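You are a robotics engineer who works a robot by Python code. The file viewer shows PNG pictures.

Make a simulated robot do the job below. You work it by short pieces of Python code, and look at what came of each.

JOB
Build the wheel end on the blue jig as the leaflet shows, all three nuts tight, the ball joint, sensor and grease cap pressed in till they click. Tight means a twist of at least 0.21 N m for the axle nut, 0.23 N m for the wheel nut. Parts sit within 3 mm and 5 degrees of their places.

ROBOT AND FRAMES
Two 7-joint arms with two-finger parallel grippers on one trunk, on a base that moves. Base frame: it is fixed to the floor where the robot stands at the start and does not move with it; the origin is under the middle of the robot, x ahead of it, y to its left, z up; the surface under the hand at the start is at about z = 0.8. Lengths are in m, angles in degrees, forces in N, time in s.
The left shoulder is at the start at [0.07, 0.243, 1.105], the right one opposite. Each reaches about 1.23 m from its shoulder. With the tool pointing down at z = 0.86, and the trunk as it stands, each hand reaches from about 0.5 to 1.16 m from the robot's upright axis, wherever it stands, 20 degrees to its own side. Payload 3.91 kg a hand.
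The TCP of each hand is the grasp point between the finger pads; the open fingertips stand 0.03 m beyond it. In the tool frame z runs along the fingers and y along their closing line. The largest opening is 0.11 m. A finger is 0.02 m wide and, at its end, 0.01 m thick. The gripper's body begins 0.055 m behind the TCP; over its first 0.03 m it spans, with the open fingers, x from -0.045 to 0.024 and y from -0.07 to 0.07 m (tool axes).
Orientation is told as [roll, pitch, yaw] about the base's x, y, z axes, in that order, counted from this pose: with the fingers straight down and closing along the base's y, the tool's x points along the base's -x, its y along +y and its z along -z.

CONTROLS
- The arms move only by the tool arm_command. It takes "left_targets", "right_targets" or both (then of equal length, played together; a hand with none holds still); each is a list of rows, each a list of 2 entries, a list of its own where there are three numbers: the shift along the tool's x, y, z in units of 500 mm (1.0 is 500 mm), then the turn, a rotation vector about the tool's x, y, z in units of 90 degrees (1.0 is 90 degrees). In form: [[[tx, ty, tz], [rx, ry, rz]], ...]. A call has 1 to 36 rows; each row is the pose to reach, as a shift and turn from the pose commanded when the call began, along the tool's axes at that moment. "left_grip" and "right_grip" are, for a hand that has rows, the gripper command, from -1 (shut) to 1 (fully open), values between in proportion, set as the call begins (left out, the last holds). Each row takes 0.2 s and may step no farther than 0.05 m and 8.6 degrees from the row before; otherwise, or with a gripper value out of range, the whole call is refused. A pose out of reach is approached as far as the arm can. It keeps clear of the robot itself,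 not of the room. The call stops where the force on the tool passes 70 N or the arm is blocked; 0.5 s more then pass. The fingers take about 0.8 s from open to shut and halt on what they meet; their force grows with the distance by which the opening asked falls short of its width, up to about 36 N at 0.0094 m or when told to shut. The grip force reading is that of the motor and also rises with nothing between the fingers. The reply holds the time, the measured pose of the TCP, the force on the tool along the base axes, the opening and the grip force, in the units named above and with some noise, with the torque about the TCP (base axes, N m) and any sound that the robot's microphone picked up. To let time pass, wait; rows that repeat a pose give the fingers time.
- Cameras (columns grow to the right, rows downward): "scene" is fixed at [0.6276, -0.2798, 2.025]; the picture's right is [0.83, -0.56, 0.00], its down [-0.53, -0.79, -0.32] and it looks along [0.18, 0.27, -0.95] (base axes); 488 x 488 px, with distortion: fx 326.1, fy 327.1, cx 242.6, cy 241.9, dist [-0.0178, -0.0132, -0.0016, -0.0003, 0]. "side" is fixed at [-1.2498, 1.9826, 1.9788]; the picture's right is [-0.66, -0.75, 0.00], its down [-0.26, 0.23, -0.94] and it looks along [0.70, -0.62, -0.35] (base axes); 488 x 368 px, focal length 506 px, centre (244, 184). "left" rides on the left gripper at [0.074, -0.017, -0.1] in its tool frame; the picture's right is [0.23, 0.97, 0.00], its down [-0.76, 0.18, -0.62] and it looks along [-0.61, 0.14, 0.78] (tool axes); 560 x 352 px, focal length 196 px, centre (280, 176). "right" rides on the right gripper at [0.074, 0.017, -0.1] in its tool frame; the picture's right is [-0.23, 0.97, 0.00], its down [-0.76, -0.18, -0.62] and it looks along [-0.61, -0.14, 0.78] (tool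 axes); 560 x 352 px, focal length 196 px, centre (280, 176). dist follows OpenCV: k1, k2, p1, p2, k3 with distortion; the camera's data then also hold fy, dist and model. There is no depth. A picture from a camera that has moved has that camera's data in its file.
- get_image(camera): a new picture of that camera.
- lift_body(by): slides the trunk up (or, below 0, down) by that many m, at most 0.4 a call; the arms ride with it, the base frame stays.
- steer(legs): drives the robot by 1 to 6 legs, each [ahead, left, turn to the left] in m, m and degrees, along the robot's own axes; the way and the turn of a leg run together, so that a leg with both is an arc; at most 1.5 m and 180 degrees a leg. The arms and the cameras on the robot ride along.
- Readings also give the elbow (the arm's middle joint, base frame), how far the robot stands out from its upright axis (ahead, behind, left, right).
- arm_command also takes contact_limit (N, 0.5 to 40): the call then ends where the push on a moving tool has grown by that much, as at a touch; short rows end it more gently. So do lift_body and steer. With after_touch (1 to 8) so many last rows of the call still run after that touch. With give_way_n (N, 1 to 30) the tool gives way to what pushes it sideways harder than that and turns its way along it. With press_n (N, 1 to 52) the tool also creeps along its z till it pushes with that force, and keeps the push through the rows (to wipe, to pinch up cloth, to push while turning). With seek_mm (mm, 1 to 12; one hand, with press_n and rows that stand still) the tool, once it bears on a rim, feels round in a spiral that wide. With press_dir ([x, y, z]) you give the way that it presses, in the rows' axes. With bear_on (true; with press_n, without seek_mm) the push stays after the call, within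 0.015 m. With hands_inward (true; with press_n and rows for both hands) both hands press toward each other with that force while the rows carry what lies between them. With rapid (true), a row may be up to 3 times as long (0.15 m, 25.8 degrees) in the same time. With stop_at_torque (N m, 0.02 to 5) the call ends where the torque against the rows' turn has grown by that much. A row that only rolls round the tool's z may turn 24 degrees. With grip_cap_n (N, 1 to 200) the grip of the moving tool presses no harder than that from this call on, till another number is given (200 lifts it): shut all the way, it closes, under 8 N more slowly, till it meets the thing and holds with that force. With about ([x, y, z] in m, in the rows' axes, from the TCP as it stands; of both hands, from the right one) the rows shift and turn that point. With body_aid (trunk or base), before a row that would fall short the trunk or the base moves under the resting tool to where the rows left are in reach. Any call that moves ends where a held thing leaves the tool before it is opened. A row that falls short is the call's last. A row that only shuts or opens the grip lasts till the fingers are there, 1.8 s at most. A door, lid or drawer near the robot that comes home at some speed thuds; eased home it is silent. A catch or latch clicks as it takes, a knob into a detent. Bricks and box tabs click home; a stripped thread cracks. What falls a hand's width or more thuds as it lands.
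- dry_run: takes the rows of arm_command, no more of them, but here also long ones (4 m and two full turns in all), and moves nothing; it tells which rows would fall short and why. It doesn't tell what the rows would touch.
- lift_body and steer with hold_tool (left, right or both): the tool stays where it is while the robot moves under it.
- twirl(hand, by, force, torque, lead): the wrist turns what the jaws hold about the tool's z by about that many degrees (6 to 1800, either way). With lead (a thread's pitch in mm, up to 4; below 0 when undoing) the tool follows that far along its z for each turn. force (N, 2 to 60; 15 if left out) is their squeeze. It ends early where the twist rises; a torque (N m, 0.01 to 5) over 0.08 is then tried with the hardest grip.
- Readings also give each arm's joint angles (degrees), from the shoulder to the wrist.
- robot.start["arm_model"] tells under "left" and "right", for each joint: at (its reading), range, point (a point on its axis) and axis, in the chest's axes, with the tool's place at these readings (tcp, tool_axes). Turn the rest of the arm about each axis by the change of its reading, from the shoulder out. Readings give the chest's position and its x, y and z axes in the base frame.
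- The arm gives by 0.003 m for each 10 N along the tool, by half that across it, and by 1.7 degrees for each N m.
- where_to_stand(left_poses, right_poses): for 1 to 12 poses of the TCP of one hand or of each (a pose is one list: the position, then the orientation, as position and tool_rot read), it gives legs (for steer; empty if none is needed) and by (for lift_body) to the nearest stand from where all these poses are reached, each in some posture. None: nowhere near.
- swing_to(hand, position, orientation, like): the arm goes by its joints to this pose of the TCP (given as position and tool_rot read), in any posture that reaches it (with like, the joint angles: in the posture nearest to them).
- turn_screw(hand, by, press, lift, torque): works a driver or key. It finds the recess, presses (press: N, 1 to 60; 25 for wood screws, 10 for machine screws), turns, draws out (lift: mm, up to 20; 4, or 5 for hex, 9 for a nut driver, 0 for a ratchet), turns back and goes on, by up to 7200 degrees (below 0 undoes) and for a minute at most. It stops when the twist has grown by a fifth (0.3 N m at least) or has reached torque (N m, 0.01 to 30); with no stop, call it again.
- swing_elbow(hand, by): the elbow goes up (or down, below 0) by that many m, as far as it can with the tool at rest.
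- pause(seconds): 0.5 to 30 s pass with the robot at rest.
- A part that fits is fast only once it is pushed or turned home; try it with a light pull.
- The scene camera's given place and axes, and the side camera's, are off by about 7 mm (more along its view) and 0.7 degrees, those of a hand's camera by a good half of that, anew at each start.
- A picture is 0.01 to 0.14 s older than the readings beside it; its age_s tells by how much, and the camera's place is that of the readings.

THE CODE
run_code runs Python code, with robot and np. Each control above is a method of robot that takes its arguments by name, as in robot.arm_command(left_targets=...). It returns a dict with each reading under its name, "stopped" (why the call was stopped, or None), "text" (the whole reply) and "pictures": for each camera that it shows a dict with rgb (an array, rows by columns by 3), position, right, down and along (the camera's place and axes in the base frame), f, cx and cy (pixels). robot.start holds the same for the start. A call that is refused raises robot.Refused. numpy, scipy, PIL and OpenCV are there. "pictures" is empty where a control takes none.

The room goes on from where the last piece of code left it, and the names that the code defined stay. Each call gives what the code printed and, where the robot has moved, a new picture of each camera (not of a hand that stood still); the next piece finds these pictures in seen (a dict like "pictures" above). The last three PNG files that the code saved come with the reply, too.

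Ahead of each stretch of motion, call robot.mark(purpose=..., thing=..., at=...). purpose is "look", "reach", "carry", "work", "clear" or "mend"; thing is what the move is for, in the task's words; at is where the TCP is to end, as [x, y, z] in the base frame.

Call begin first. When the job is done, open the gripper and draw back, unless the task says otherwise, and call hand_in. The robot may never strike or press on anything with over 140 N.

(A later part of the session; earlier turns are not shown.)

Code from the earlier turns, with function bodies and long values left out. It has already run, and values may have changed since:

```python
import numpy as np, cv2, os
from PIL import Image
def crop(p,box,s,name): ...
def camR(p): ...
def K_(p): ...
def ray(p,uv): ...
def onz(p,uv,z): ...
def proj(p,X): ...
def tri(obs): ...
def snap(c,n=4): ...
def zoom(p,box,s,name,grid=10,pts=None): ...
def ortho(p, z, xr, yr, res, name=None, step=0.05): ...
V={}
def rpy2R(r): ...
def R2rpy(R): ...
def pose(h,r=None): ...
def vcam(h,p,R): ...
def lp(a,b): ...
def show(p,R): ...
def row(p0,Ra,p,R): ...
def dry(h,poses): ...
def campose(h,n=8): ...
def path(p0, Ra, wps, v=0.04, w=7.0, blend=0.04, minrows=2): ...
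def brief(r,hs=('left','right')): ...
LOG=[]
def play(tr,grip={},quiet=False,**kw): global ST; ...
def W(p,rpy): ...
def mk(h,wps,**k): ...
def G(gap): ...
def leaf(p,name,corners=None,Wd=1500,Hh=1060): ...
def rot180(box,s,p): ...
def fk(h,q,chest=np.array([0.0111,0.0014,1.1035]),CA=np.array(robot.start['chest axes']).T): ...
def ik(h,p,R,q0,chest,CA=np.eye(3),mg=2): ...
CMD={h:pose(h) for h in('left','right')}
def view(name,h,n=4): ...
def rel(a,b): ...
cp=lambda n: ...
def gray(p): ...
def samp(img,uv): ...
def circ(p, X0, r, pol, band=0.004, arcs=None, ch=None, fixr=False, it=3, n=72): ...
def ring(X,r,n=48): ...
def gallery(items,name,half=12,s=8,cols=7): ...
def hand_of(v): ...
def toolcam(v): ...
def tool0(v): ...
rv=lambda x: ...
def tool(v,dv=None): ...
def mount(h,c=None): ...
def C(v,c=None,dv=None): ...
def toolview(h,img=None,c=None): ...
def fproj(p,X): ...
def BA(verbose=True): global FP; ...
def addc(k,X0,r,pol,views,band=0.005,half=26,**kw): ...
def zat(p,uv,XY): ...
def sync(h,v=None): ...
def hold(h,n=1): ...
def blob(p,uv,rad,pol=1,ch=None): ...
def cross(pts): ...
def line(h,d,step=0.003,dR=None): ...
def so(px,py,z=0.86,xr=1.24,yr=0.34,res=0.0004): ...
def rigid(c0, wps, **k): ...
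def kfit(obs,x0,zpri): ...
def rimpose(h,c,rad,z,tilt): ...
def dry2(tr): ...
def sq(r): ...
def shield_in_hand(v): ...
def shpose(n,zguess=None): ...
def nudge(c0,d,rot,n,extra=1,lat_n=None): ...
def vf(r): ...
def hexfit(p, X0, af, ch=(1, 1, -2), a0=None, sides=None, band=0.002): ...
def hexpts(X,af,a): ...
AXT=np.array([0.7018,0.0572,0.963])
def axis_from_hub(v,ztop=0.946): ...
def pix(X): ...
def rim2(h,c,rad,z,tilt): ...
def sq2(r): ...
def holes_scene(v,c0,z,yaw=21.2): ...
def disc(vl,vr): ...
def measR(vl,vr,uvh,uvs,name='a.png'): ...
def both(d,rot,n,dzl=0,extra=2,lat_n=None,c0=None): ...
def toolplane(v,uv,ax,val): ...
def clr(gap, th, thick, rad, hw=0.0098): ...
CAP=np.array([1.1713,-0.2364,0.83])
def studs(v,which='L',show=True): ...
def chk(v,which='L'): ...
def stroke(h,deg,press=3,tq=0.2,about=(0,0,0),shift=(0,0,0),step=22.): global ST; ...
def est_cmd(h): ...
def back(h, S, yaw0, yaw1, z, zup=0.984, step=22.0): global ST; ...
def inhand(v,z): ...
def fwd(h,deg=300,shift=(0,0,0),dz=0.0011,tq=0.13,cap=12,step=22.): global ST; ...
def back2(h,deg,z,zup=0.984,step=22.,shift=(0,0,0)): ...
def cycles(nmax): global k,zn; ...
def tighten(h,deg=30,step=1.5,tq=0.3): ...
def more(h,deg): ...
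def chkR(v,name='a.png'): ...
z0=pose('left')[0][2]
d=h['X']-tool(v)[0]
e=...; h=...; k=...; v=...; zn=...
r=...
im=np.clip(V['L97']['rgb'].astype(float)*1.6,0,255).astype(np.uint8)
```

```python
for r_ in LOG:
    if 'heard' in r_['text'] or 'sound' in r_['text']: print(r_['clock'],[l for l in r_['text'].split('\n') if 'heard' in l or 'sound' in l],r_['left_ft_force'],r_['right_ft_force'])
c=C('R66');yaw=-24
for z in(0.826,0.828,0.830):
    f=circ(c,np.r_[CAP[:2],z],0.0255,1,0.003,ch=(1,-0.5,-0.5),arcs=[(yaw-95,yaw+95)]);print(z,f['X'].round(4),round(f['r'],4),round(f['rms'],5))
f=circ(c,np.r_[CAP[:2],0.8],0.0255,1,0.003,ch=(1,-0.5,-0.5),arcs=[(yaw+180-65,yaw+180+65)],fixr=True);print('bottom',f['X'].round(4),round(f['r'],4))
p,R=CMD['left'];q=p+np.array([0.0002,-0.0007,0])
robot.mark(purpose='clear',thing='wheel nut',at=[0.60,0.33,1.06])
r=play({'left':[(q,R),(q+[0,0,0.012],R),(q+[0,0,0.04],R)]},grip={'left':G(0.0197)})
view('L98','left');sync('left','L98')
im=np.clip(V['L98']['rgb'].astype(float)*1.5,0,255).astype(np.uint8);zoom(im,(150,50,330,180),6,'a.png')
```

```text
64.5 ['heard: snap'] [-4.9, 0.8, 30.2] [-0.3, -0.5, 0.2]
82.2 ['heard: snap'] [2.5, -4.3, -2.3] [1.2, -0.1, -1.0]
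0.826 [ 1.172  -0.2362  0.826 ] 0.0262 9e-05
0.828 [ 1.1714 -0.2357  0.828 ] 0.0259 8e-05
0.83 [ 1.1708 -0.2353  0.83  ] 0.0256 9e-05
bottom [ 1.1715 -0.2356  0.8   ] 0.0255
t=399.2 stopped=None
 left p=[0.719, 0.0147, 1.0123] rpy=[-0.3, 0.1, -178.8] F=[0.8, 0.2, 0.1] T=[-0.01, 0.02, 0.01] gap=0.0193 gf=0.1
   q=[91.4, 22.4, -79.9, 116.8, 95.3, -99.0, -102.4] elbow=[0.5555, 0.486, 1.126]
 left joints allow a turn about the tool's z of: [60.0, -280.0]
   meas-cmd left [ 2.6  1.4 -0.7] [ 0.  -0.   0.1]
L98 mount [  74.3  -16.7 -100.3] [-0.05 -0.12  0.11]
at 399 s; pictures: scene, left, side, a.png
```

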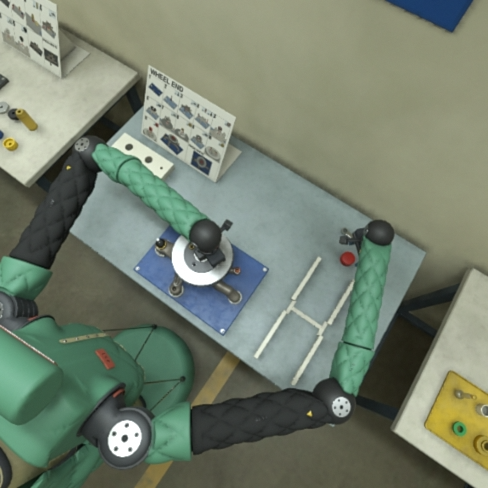

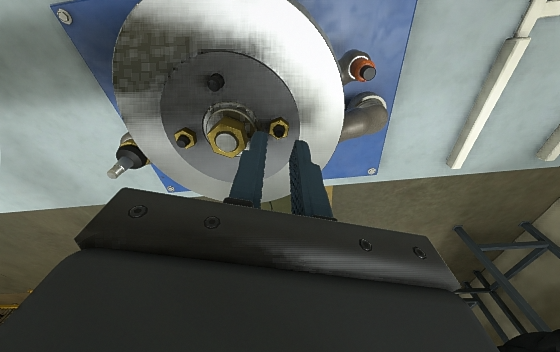

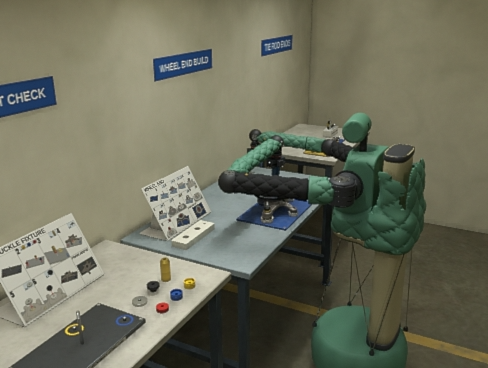

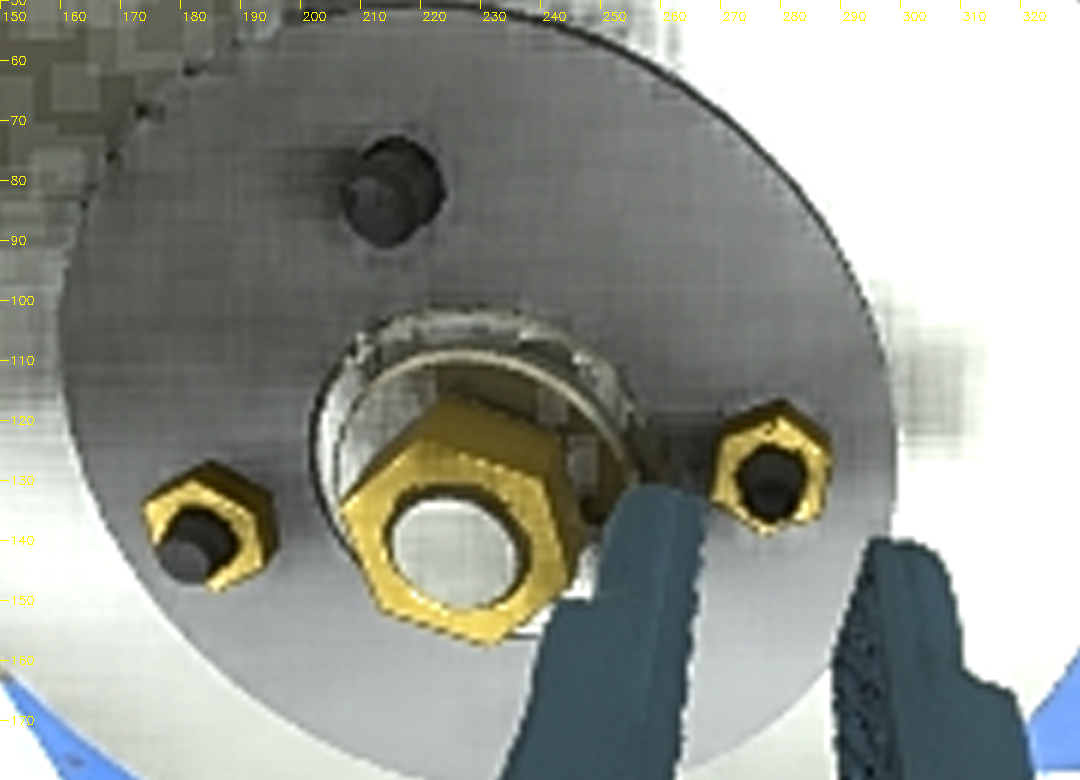

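```python
CAP=np.array([1.1714,-0.2356,0.829])
sync('right','R66')
robot.mark(purpose='reach',thing='grease cap',at=[1.1714,-0.2356,0.840])
tL=mk('left',[W((0.70,0.06,1.04),(0,0,-178)),W((0.60,0.32,1.06),(0,0,-165))],v=0.04,blend=0.03)
tR=mk('right',[W((*CAP[:2],0.840),(0,0,-24))],v=0.012)
r=play({'left':tL,'right':tR},grip={'left':G(0.08)})
view('R99','right');view('L99','left')
def capfit(v,ztop):
    c=C(v);p,R=tool(v);yaw=R2rpy(R)[2]
    f=circ(c,np.r_[p[:2],ztop],0.0258,1,0.003,ch=(1,-0.5,-0.5),arcs=[(yaw-50,yaw+50)],fixr=True)
    g=circ(c,np.r_[p[:2],ztop-0.029],0.0258,1,0.003,ch=(1,-0.5,-0.5),arcs=[(yaw+180-50,yaw+180+50)],fixr=True)
    print(v,'tool',p.round(4),'top',f['X'].round(4),(R.T@(f['X']-p)*1000).round(1),'bottom',g['X'].round(4),(R.T@(g['X']-p)*1000).round(1))
    zoom(V[v],(205,80,355,210),6,'a.png',pts=proj(c,np.vstack([f['E'],g['E']])));return f,g
f,g=capfit('R99',0.829)
```

```text
t=402.1 stopped=None
 left p=[0.5974, 0.319, 1.061] rpy=[0.0, -0.2, -164.9] F=[-0.4, -0.5, -0.3] T=[0.0, 0.0, 0.01] gap=0.08 gf=0.1
   q=[93.1, 59.7, -73.9, 129.4, 103.0, -103.2, -111.9] elbow=[0.2684, 0.683, 1.1317]
 right p=[1.171, -0.2371, 0.8415] rpy=[0.1, 0.1, -23.9] F=[0.4, 0.7, -1.3] T=[-0.01, 0.01, 0.0] gap=0.0719 gf=0.0
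   q=[76.9, 47.4, -74.7, 70.7, -100.4, 91.8, -115.8] elbow=[0.758, -0.5335, 1.0271]
 left joints allow a turn about the tool's z of: [60.0, -290.0] | right joints allow a turn about the tool's z of: [290.0, -50.0]
   meas-cmd left [-2.6 -1.   1. ] [-0.05  0.19  0.1 ]
   meas-cmd right [-0.4 -1.5  1.5] [0.13 0.05 0.1 ]
R99 mount [ 73.1  17.1 -96.9] [ 0.09  0.17 -0.04]
L99 mount [ 74.6 -15.4 -99.7] [-0.04  0.1  -0.02]
R99 tool [ 1.171  -0.2375  0.84  ] top [ 1.1704 -0.2361  0.829 ] [ 1.2  0.9 11. ] bottom [ 1.1712 -0.2369  0.8   ] [ 0.   0.7 40. ]
at 402 s; pictures: scene, right, left, side, a.png
```

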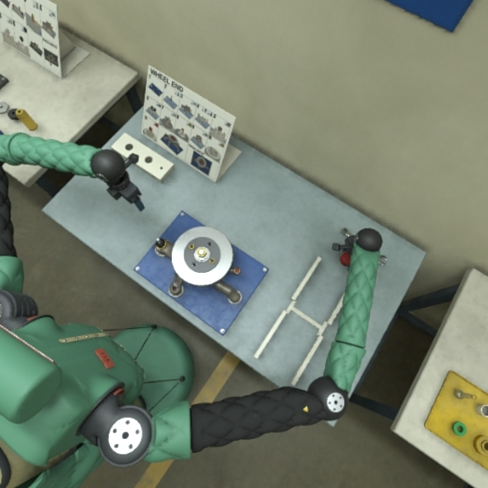

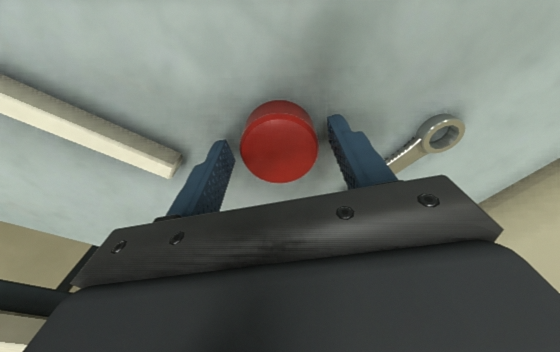

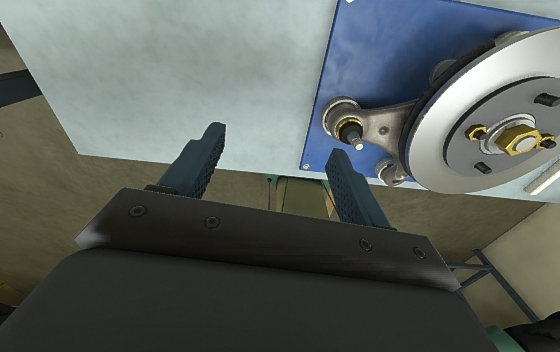

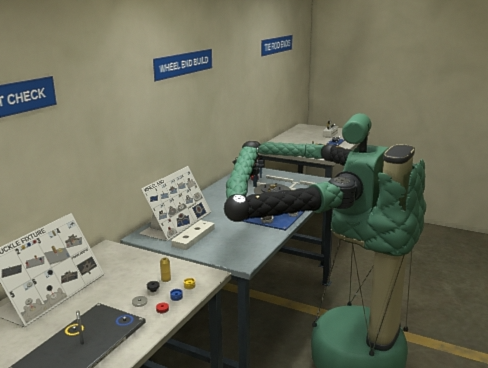

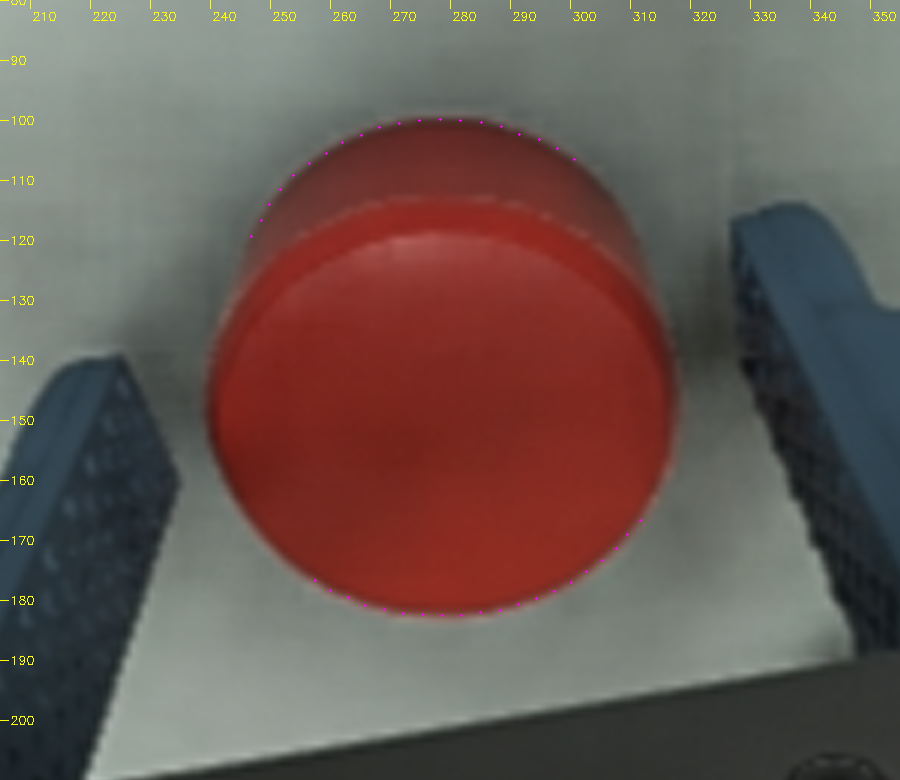

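```python
r=play({'right':hold('right',1)},grip={'right':-1},grip_cap_n=200)
view('R100','right');f,g=capfit('R100',0.829)
p,R=tool('R100');CB=R.T@((f['X']+g['X'])/2-p);CB[2]=p[2]-0.8;print(CB)
if r['right_finger_gap']>0.045:
    robot.mark(purpose='carry',thing='grease cap',at=[0.7016,0.0568,0.986])
    sync('right','R100');Rt=rpy2R((0,0,-24));q=np.array([0.7016,0.0568,0])-Rt@np.r_[CB[:2],0]
    t=mk('right',[W((*p[:2],0.90),(0,0,-24)),W((0.88,-0.055,1.035),(0,0,-24)),W((*q[:2],1.04),(0,0,-24)),W((*q[:2],0.997),(0,0,-24))],v=0.04,blend=0.03)
    d=dry2({'right':t});print(len(t),d)
    if d.startswith('every'):
        r=play({'right':t+[t[-1]]})
        view('R101','right');view('L101','left');zoom(V['R101'],(170,20,390,210),4.5,'a.png')
```

```text
t=403.3 stopped=None
 right p=[1.1713, -0.2378, 0.8407] rpy=[0.3, 0.3, -24.0] F=[-0.5, -0.3, 0.0] T=[0.04, -0.02, -0.01] gap=0.0524 gf=35.8
   q=[76.8, 47.5, -74.5, 70.8, -100.2, 91.6, -115.8] elbow=[0.7577, -0.5372, 1.0273]
 right joints allow a turn about the tool's z of: [290.0, -50.0]
   meas-cmd right [-0.1 -2.2  0.7] [ 0.4   0.15 -0.  ]
R100 mount [ 74.7  16.3 -98. ] [-0.1   0.09 -0.14]
R100 tool [ 1.1706 -0.238   0.8398] top [ 1.1692 -0.2373  0.829 ] [ 1.6  0.1 10.8] bottom [ 1.1704 -0.2377  0.8   ] [ 0.2  0.  39.8]
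[0.0009 0.0001 0.0398]
19 every row is in reach
t=408.3 stopped=None
 right p=[0.7046, 0.0604, 0.9956] rpy=[-0.2, -0.2, -23.8] F=[0.0, -0.1, -0.6] T=[-0.02, -0.01, -0.01] gap=0.0524 gf=35.9
   q=[89.0, 35.5, -79.5, 123.8, -85.6, 99.0, -49.3] elbow=[0.8021, -0.4285, 1.1111]
 right joints allow a turn about the tool's z of: [220.0, -120.0]
   meas-cmd right [ 2.2  4.  -1.4] [-0.26 -0.1   0.2 ]
R101 mount [  73.8   17.6 -100.1] [0.19 0.11 0.09]
L101 mount [ 73.8 -16.1 -99.6] [-0.17  0.09 -0.01]
at 408 s; pictures: scene, right, side, a.png
```

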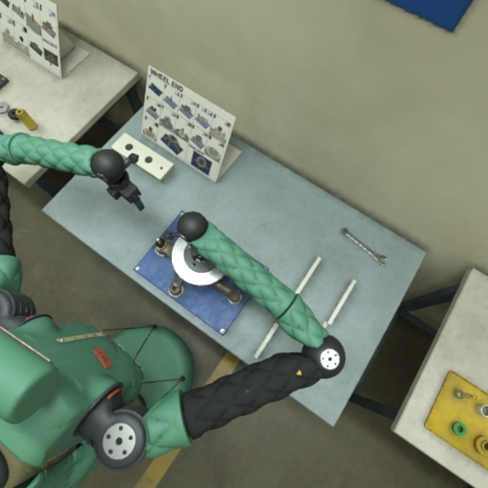

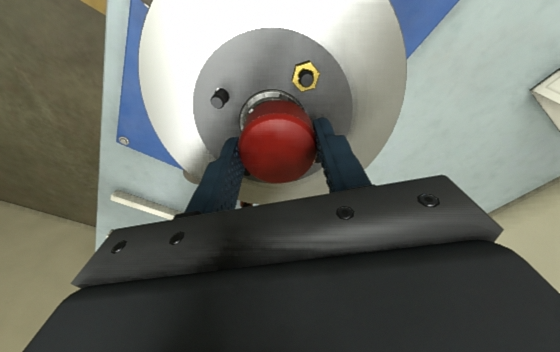

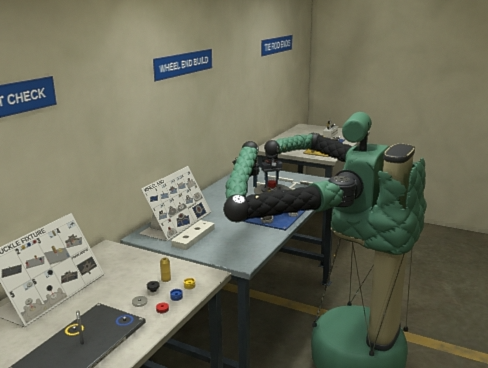

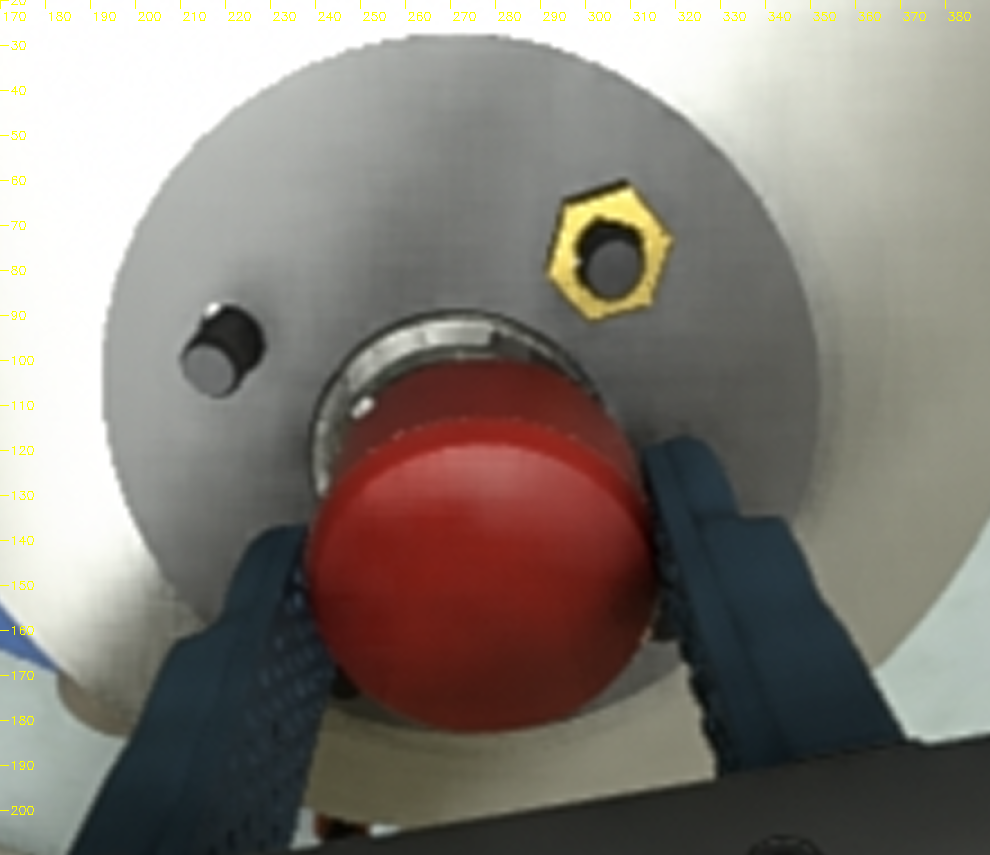

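```python
CB=np.array([0.0002,0,0.0398])
def hubR(v,name='a.png'):
    c=C(v);p,R=tool(v);yaw=R2rpy(R)[2]
    fh=circ(c,np.r_[AXT[:2],0.940],0.0641,-1,0.003,arcs=[(yaw+180-85,yaw+180+85)])
    fb=circ(c,np.r_[fh['X'][:2],0.940],0.0283,-1,0.0012,arcs=[(yaw+180-75,yaw+180+60)],fixr=True)
    a=lambda d:0.0449*np.array([np.cos(np.radians(d)),np.sin(np.radians(d)),0])
    fN=circ(c,np.r_[fh['X'][:2],0.9555]+a(201.4),0.0042,1,0.0015,n=36);fL=circ(c,np.r_[fh['X'][:2],0.9555]+a(111.4),0.0042,1,0.001,n=36)
    Xc=p+R@CB
    g=circ(c,Xc,0.0262,1,0.002,ch=(1,-0.5,-0.5),arcs=[(yaw+180-50,yaw+180+50)],fixr=True)
    print('tool',p.round(4),R2rpy(R).round(1),'\n cap',Xc.round(4),g['X'].round(4),'\n hat',fh['X'].round(4),round(fh['r'],4),'bore',fb['X'].round(4),'N',(fN['X']-a(201.4)).round(4),'L',(fL['X']-a(111.4)).round(4))
    zoom(V[v],(200,55,350,195),6,name,pts=proj(c,np.vstack([fb['E'],fN['E'],fL['E'],g['E']])))
    return (fh['X']+fb['X']+fN['X']-a(201.4)+fL['X']-a(111.4))/4,(Xc+g['X'])/2
Hc,Xc=hubR('R101');print((Hc-Xc)*1000)
```

```text
tool [0.7044 0.0602 0.9957] [ -0.3  -0.2 -23.9] 
 cap [0.7042 0.06   0.9559] [0.7045 0.06   0.9559] 
 hat [0.7012 0.0569 0.94  ] 0.0645 bore [0.7011 0.0567 0.94  ] N [0.7013 0.0572 0.9555] L [0.7012 0.0564 0.9555]
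[-3.1888 -3.1957 -8.181 ]
at 408 s; pictures: a.png
```

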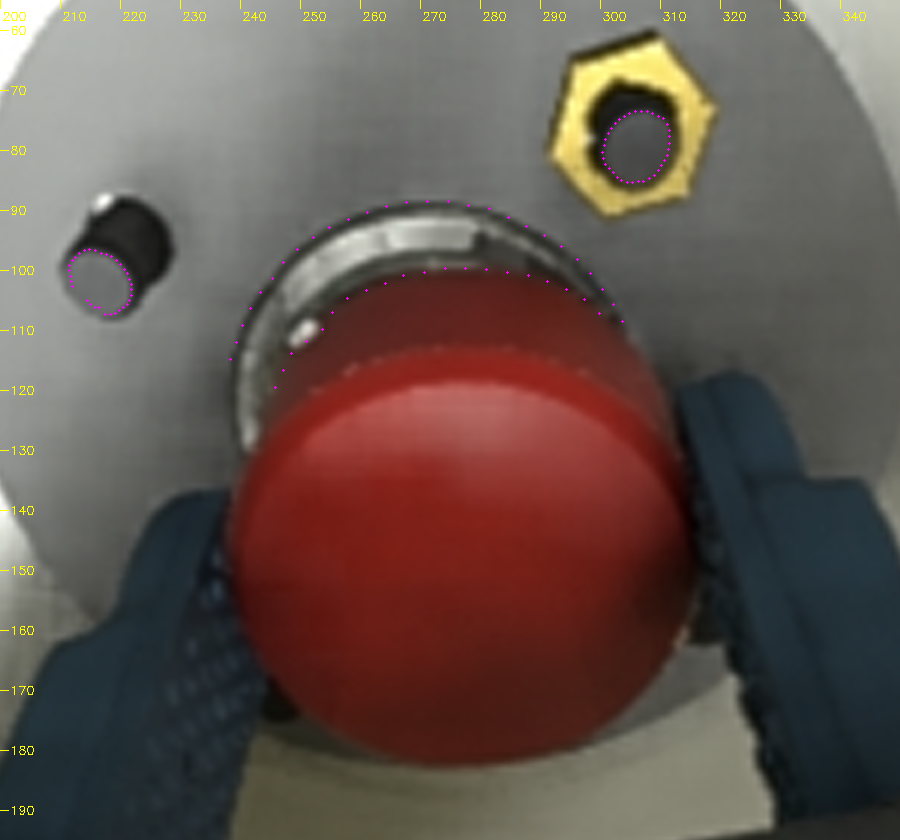

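```python
sync('right','R101');p,R=CMD['right'];Rt=rpy2R((0.1,0.1,-23.9))
d=np.r_[(Hc-Xc)[:2],0]
t=[(p+d*0.55+[0,0,-0.001],Rt),(p+d+[0,0,-0.003],Rt)]+[(p+d+[0,0,-0.003-0.0015*k_],Rt) for k_ in range(1,11)]
r=play({'right':t},contact_limit=4)
view('R102','right');Hc,Xc=hubR('R102');print((Hc-Xc)*1000)
```

```text
t=410.8 stopped=stopped in row 10 (right hand): the force on the tool changed by as much as was asked; the commanded pose now lies on the row's line, as far along as the tool got
 right p=[0.7006, 0.057, 0.9826] rpy=[0.0, 0.2, -24.3] F=[-0.8, -0.5, 0.5] T=[-0.03, 0.02, 0.02] gap=0.0524 gf=36.4
   q=[87.9, 36.1, -79.8, 124.7, -86.7, 98.0, -48.6] elbow=[0.8026, -0.4296, 1.1042]
 right joints allow a turn about the tool's z of: [220.0, -120.0] | stopped in row 10 (right hand): the force on the tool changed by as much as was asked; the commanded pose now lies on the row's line, as far along as the tool got
   meas-cmd right [0. 0. 0.] [0. 0. 0.]
R102 mount [ 73.7  16.8 -99. ] [-0.14  0.21  0.05]
tool [0.7003 0.0567 0.9821] [  0.    0.2 -24.3] 
 cap [0.7    0.0569 0.9423] [0.7009 0.0564 0.9423] 
 hat [0.7    0.0569 0.94  ] 0.0642 bore [0.7001 0.0566 0.94  ] N [0.7005 0.056  0.9555] L [0.7001 0.0563 0.9555]
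[-0.2422 -0.2085  5.4663]
at 411 s; pictures: scene, right, side, a.png
```

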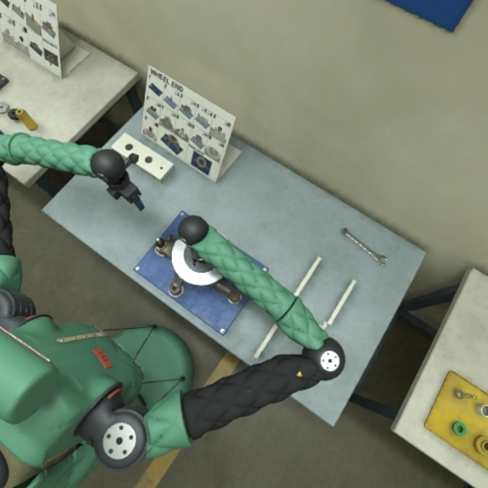

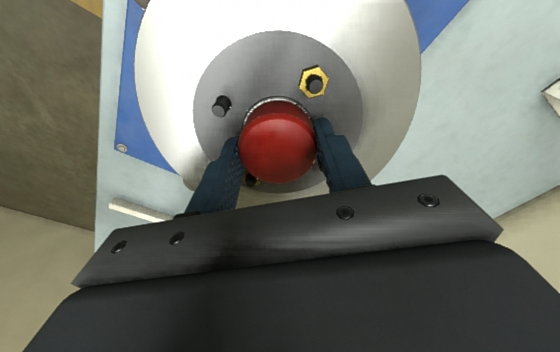

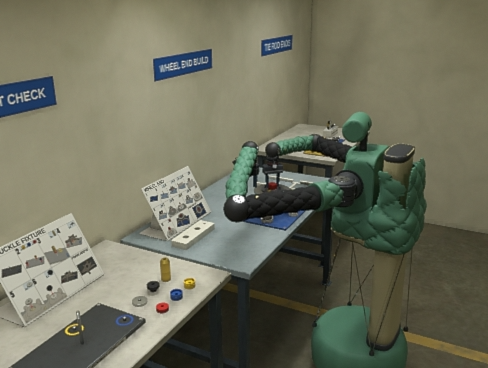

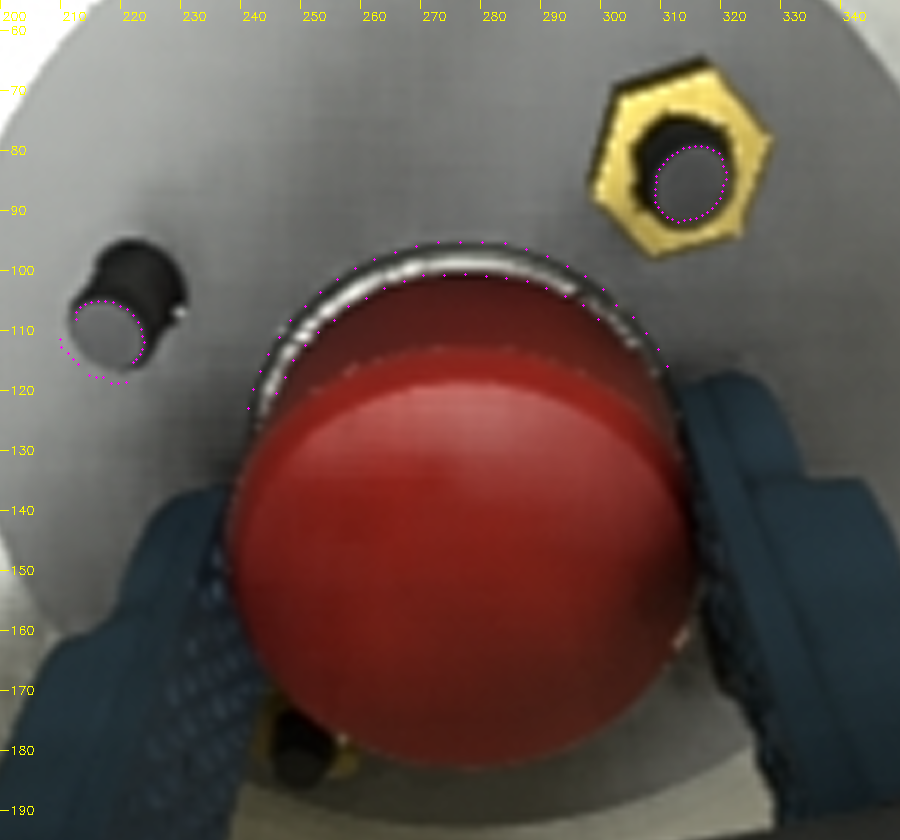

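```python
robot.mark(purpose='work',thing='grease cap',at=[0.7006,0.057,0.980])
r=play({'right':hold('right',8)},press_n=30)
print([l for l in r['text'].split('\n') if 'heard' in l or 'mean' in l])
view('R103','right');Hc,Xc=hubR('R103')
```

```text
t=412.6 stopped=None
 right p=[0.6997, 0.0566, 0.98] rpy=[0.1, 0.2, -24.3] F=[-4.4, -0.6, 30.4] T=[-0.07, 0.05, -0.09] gap=0.0524 gf=36.1
   q=[87.5, 36.1, -79.9, 124.5, -87.1, 97.8, -48.9] elbow=[0.7997, -0.4331, 1.1005]
 right joints allow a turn about the tool's z of: [220.0, -120.0] | heard: snap
   meas-cmd right [0. 0. 0.] [0. 0. 0.]
['left_mean force: [0.32, -0.06, -0.02]', 'right_mean force: [-2.88, -0.8, 23.86]', 'heard: snap']
R103 mount [  73.4   18.  -100.6] [-0.19  0.13  0.06]
tool [0.6999 0.0568 0.9803] [  0.2   0.2 -24.3] 
 cap [0.6996 0.0571 0.9405] [0.7005 0.0562 0.9405] 
 hat [0.7005 0.0567 0.94  ] 0.0647 bore [0.7002 0.0568 0.94  ] N [0.7004 0.0558 0.9555] L [0.7003 0.0565 0.9555]
at 413 s; pictures: scene, side, a.png
```

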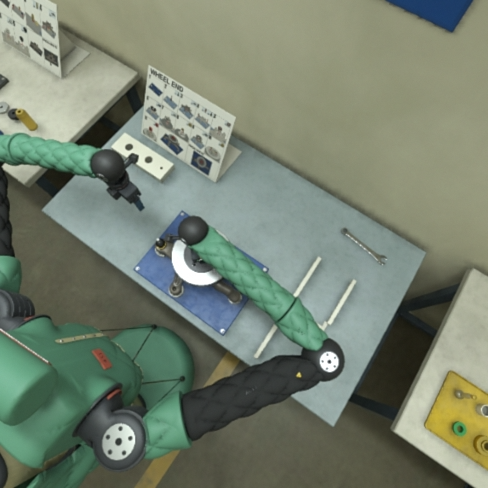

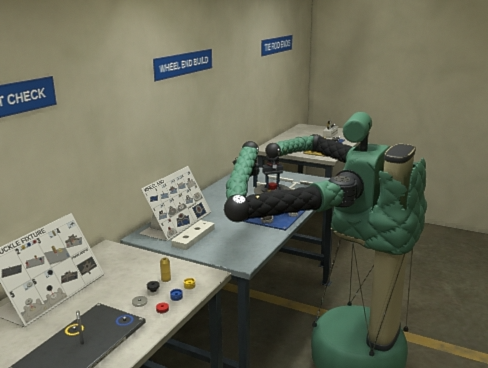

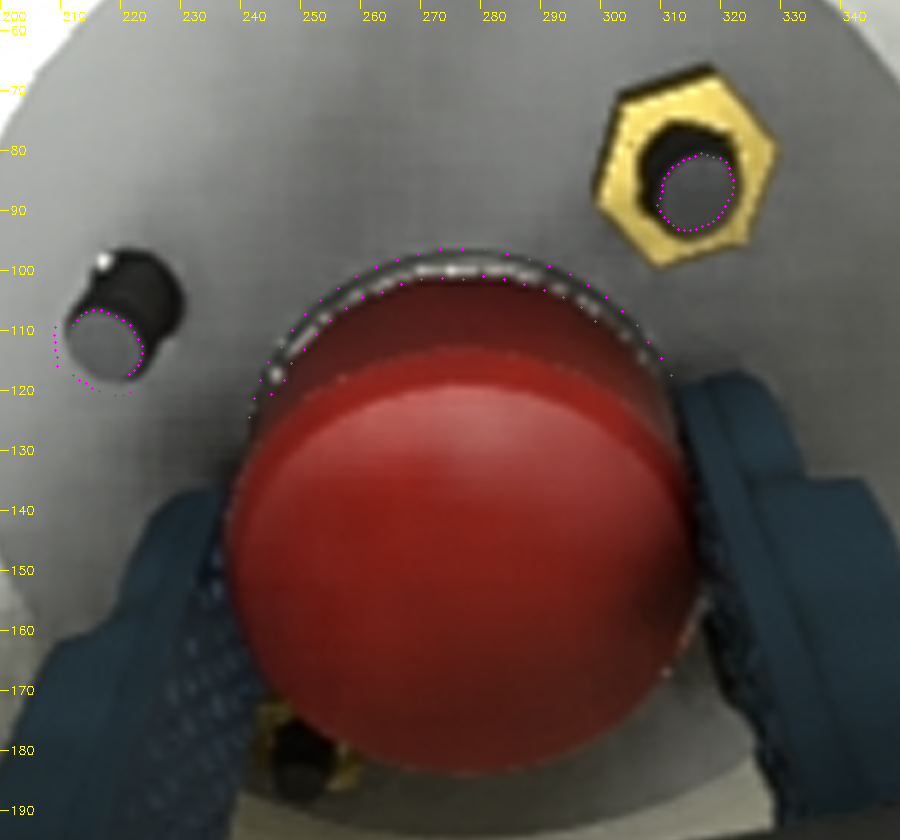

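```python
p,R=CMD['right']
t=[(p+[-0.0003*s,0,0.0104*s],R) for s in(0.35,0.65,0.85,1,1,1,1)]
r=play({'right':t});print(r['right_mean force'],[l for l in r['text'].split('\n') if 'heard' in l])
```

```text
t=414.1 stopped=None
 right p=[0.6997, 0.0567, 0.98] rpy=[0.1, 0.2, -24.3] F=[-1.1, -1.5, -0.7] T=[0.02, -0.01, -0.03] gap=0.0524 gf=36.1
   q=[87.6, 36.1, -79.8, 124.8, -87.1, 97.9, -48.6] elbow=[0.7986, -0.4296, 1.1033]
 right joints allow a turn about the tool's z of: [220.0, -120.0]
   meas-cmd right [  0.3   0.1 -10.4] [0. 0. 0.]
[-1.44, -1.75, 0.58] []
at 414 s; pictures: scene, side
```

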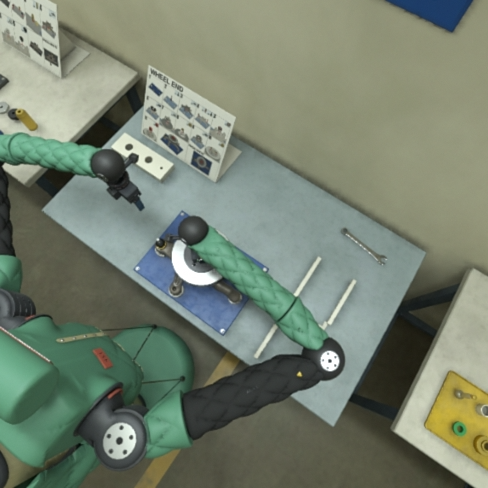

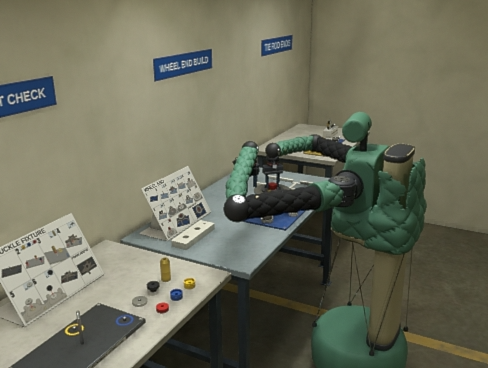

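```python
p,R=CMD['right']
r=play({'right':[(p+[0,0,0.0015],R)]*4});print(r['right_mean force'],[l for l in r['text'].split('\n') if 'heard' in l])
```

```text
t=415.0 stopped=None
 right p=[0.6997, 0.0566, 0.98] rpy=[0.3, 0.3, -24.5] F=[1.3, 2.1, -2.9] T=[0.06, -0.07, 0.04] gap=0.0524 gf=36.0
   q=[87.6, 36.2, -79.8, 124.9, -87.1, 97.9, -48.5] elbow=[0.8003, -0.4325, 1.101]
 right joints allow a turn about the tool's z of: [220.0, -120.0]
   meas-cmd right [  0.3   0.  -11.9] [ 0.22  0.01 -0.2 ]
[0.82, 1.02, -2.65] []
at 415 s; pictures: scene, side
```

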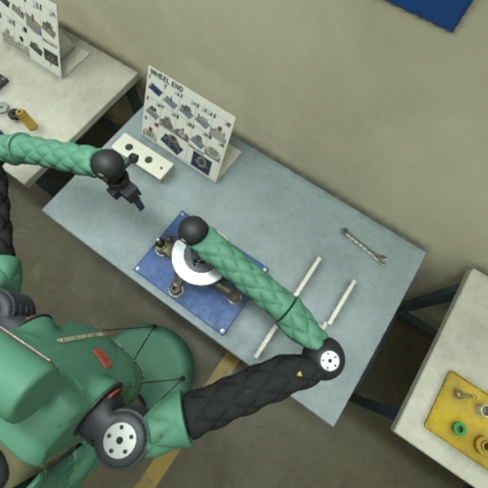

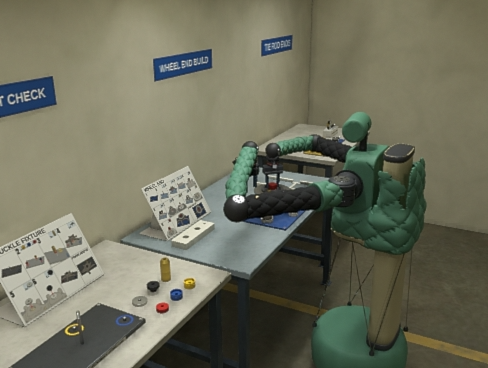

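```python
est_cmd('right');p,R=CMD['right']
robot.mark(purpose='clear',thing='grease cap',at=[0.76,-0.24,1.07])
t=[(p,R)]+mk('right',[(p+[0,0,0.075],R),W((0.76,-0.24,1.07),(0,0,-24))],v=0.04,blend=0.03)
r=play({'right':t},grip={'right':G(0.08)})
view('R104','right');view('L104','left');view('S104','scene',10);view('D104','side',8)
a=zoom(V['S104'],(130,200,280,350),6,None);b=zoom(V['L104'],(310,0,560,220),3.6,None)
Image.fromarray(a).save('a.png');Image.fromarray(b).save('b.png')
```

```text
t=418.7 stopped=None
 right p=[0.7614, -0.2379, 1.0711] rpy=[-0.2, -0.2, -23.9] F=[0.4, 0.0, 0.1] T=[0.02, 0.01, -0.01] gap=0.0805 gf=0.1
   q=[93.6, 70.8, -74.0, 130.5, -76.8, 103.9, -76.3] elbow=[0.6314, -0.7075, 1.1396]
 right joints allow a turn about the tool's z of: [250.0, -90.0]
   meas-cmd right [1.4 2.1 1.1] [-0.26 -0.1   0.1 ]
R104 mount [ 74.1  17.5 -99.2] [-0.1   0.23 -0.04]
L104 mount [  73.9  -16.  -100.2] [-0.11  0.01 -0.1 ]
at 419 s; pictures: scene, right, side, a.png, b.png
```

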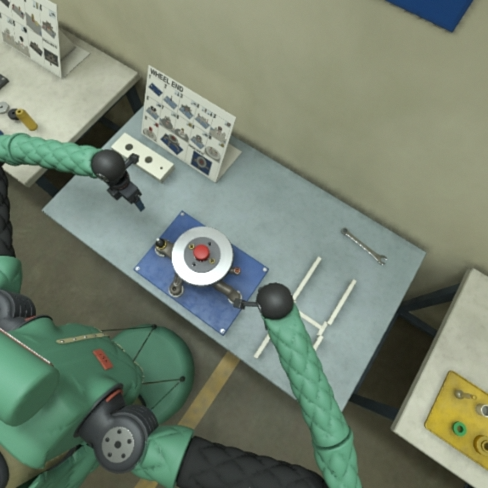

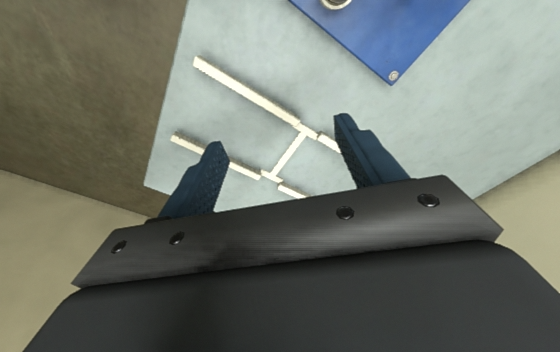

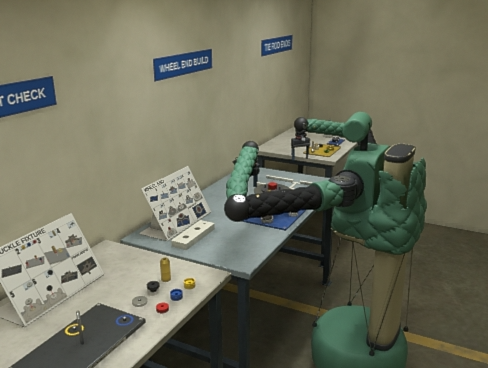

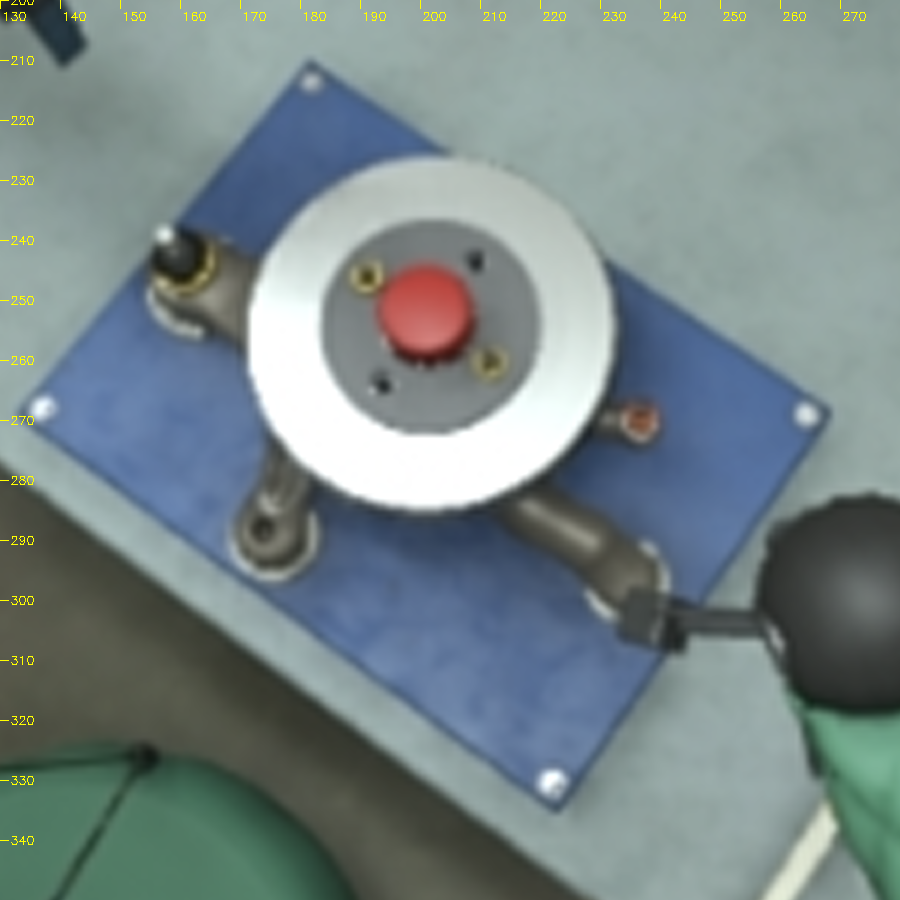

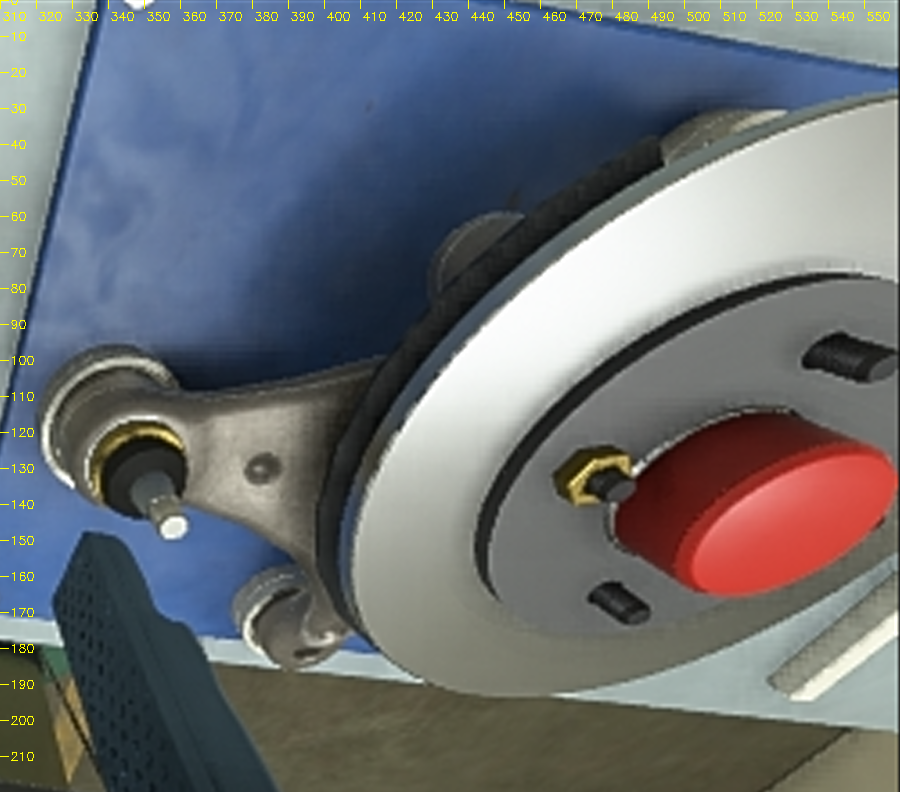

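```python
a=zoom(V['S0'],(0,0,488,488),1.6,None,0);b=zoom(V['S104'],(0,0,488,488),1.6,None,0)
Image.fromarray(np.hstack([a,b])).save('a.png')
# best earlier view of the leaflet
Lc=np.array([0.87,0.50,0.90]);cand=[]
for v in V:
    if v[0] in 'LR':
        try:
            c=C(v);uv=proj(c,Lc)[0];d=(Lc-c['position'])@c['along']
            if d>0 and 20<uv[0]<540 and 10<uv[1]<260: cand.append((round(float(np.linalg.norm(Lc-c['position'])),2),v,uv.round(0).tolist()))
        except Exception: pass
print(sorted(cand)[:12])
o=ortho(C('S104'),0.94,(0.52,0.90),(-0.20,0.30),0.001,None,step=0)
M=cv2.getRotationMatrix2D((o.shape[1]/2,o.shape[0]/2),-21.2,1);o=cv2.warpAffine(o,M,(o.shape[1],o.shape[0]))
l=zoom(V['R56'],(30,185,125,280),4,None,0)
Image.fromarray(np.hstack([o,cv2.resize(l,(o.shape[0],o.shape[0]))])).save('b.png')
```

```text
[(0.21, 'L23', [332.0, 246.0]), (0.28, 'L18', [279.0, 218.0]), (0.34, 'L10', [396.0, 162.0]), (0.34, 'L5', [397.0, 161.0]), (0.34, 'L7', [396.0, 162.0]), (0.34, 'L8', [396.0, 162.0]), (0.34, 'L9', [396.0, 162.0]), (0.38, 'L3', [403.0, 185.0]), (0.4, 'L0', [298.0, 168.0]), (0.41, 'L49', [506.0, 147.0])]
at 419 s; pictures: a.png, b.png
```

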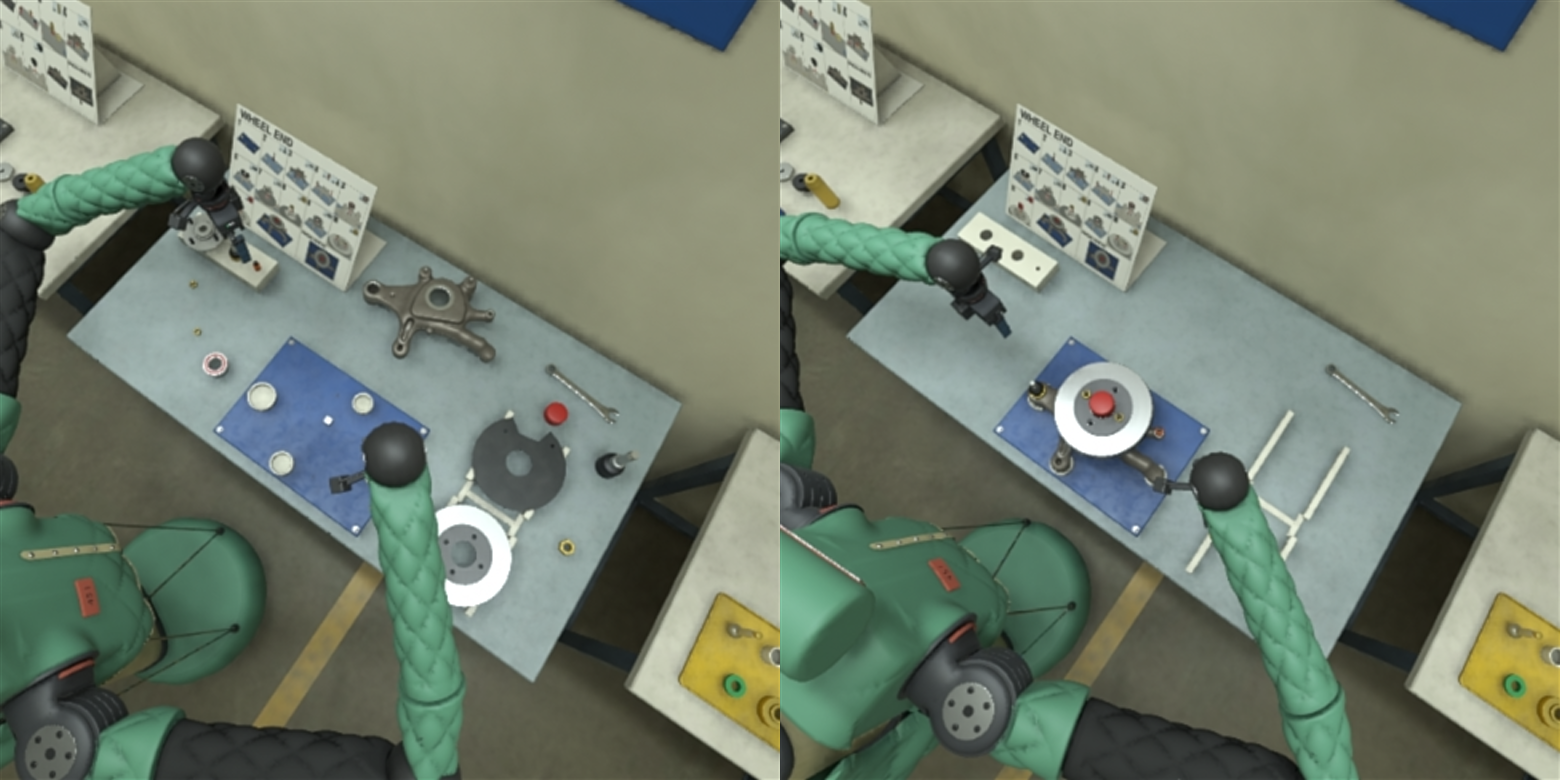

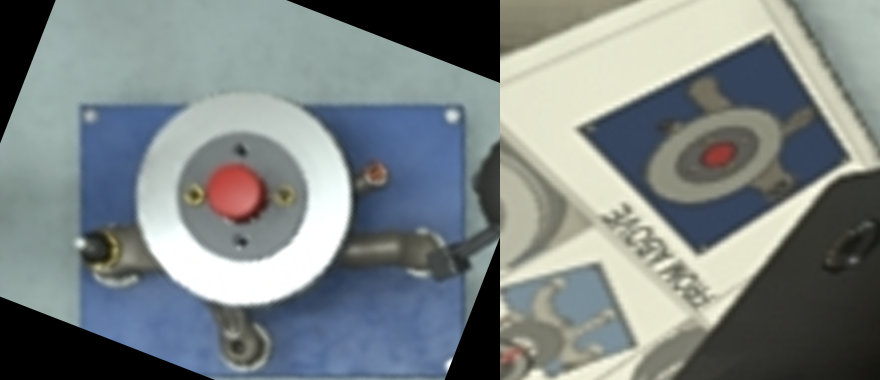

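Request:
hand_in()

```text
Handed in.
```

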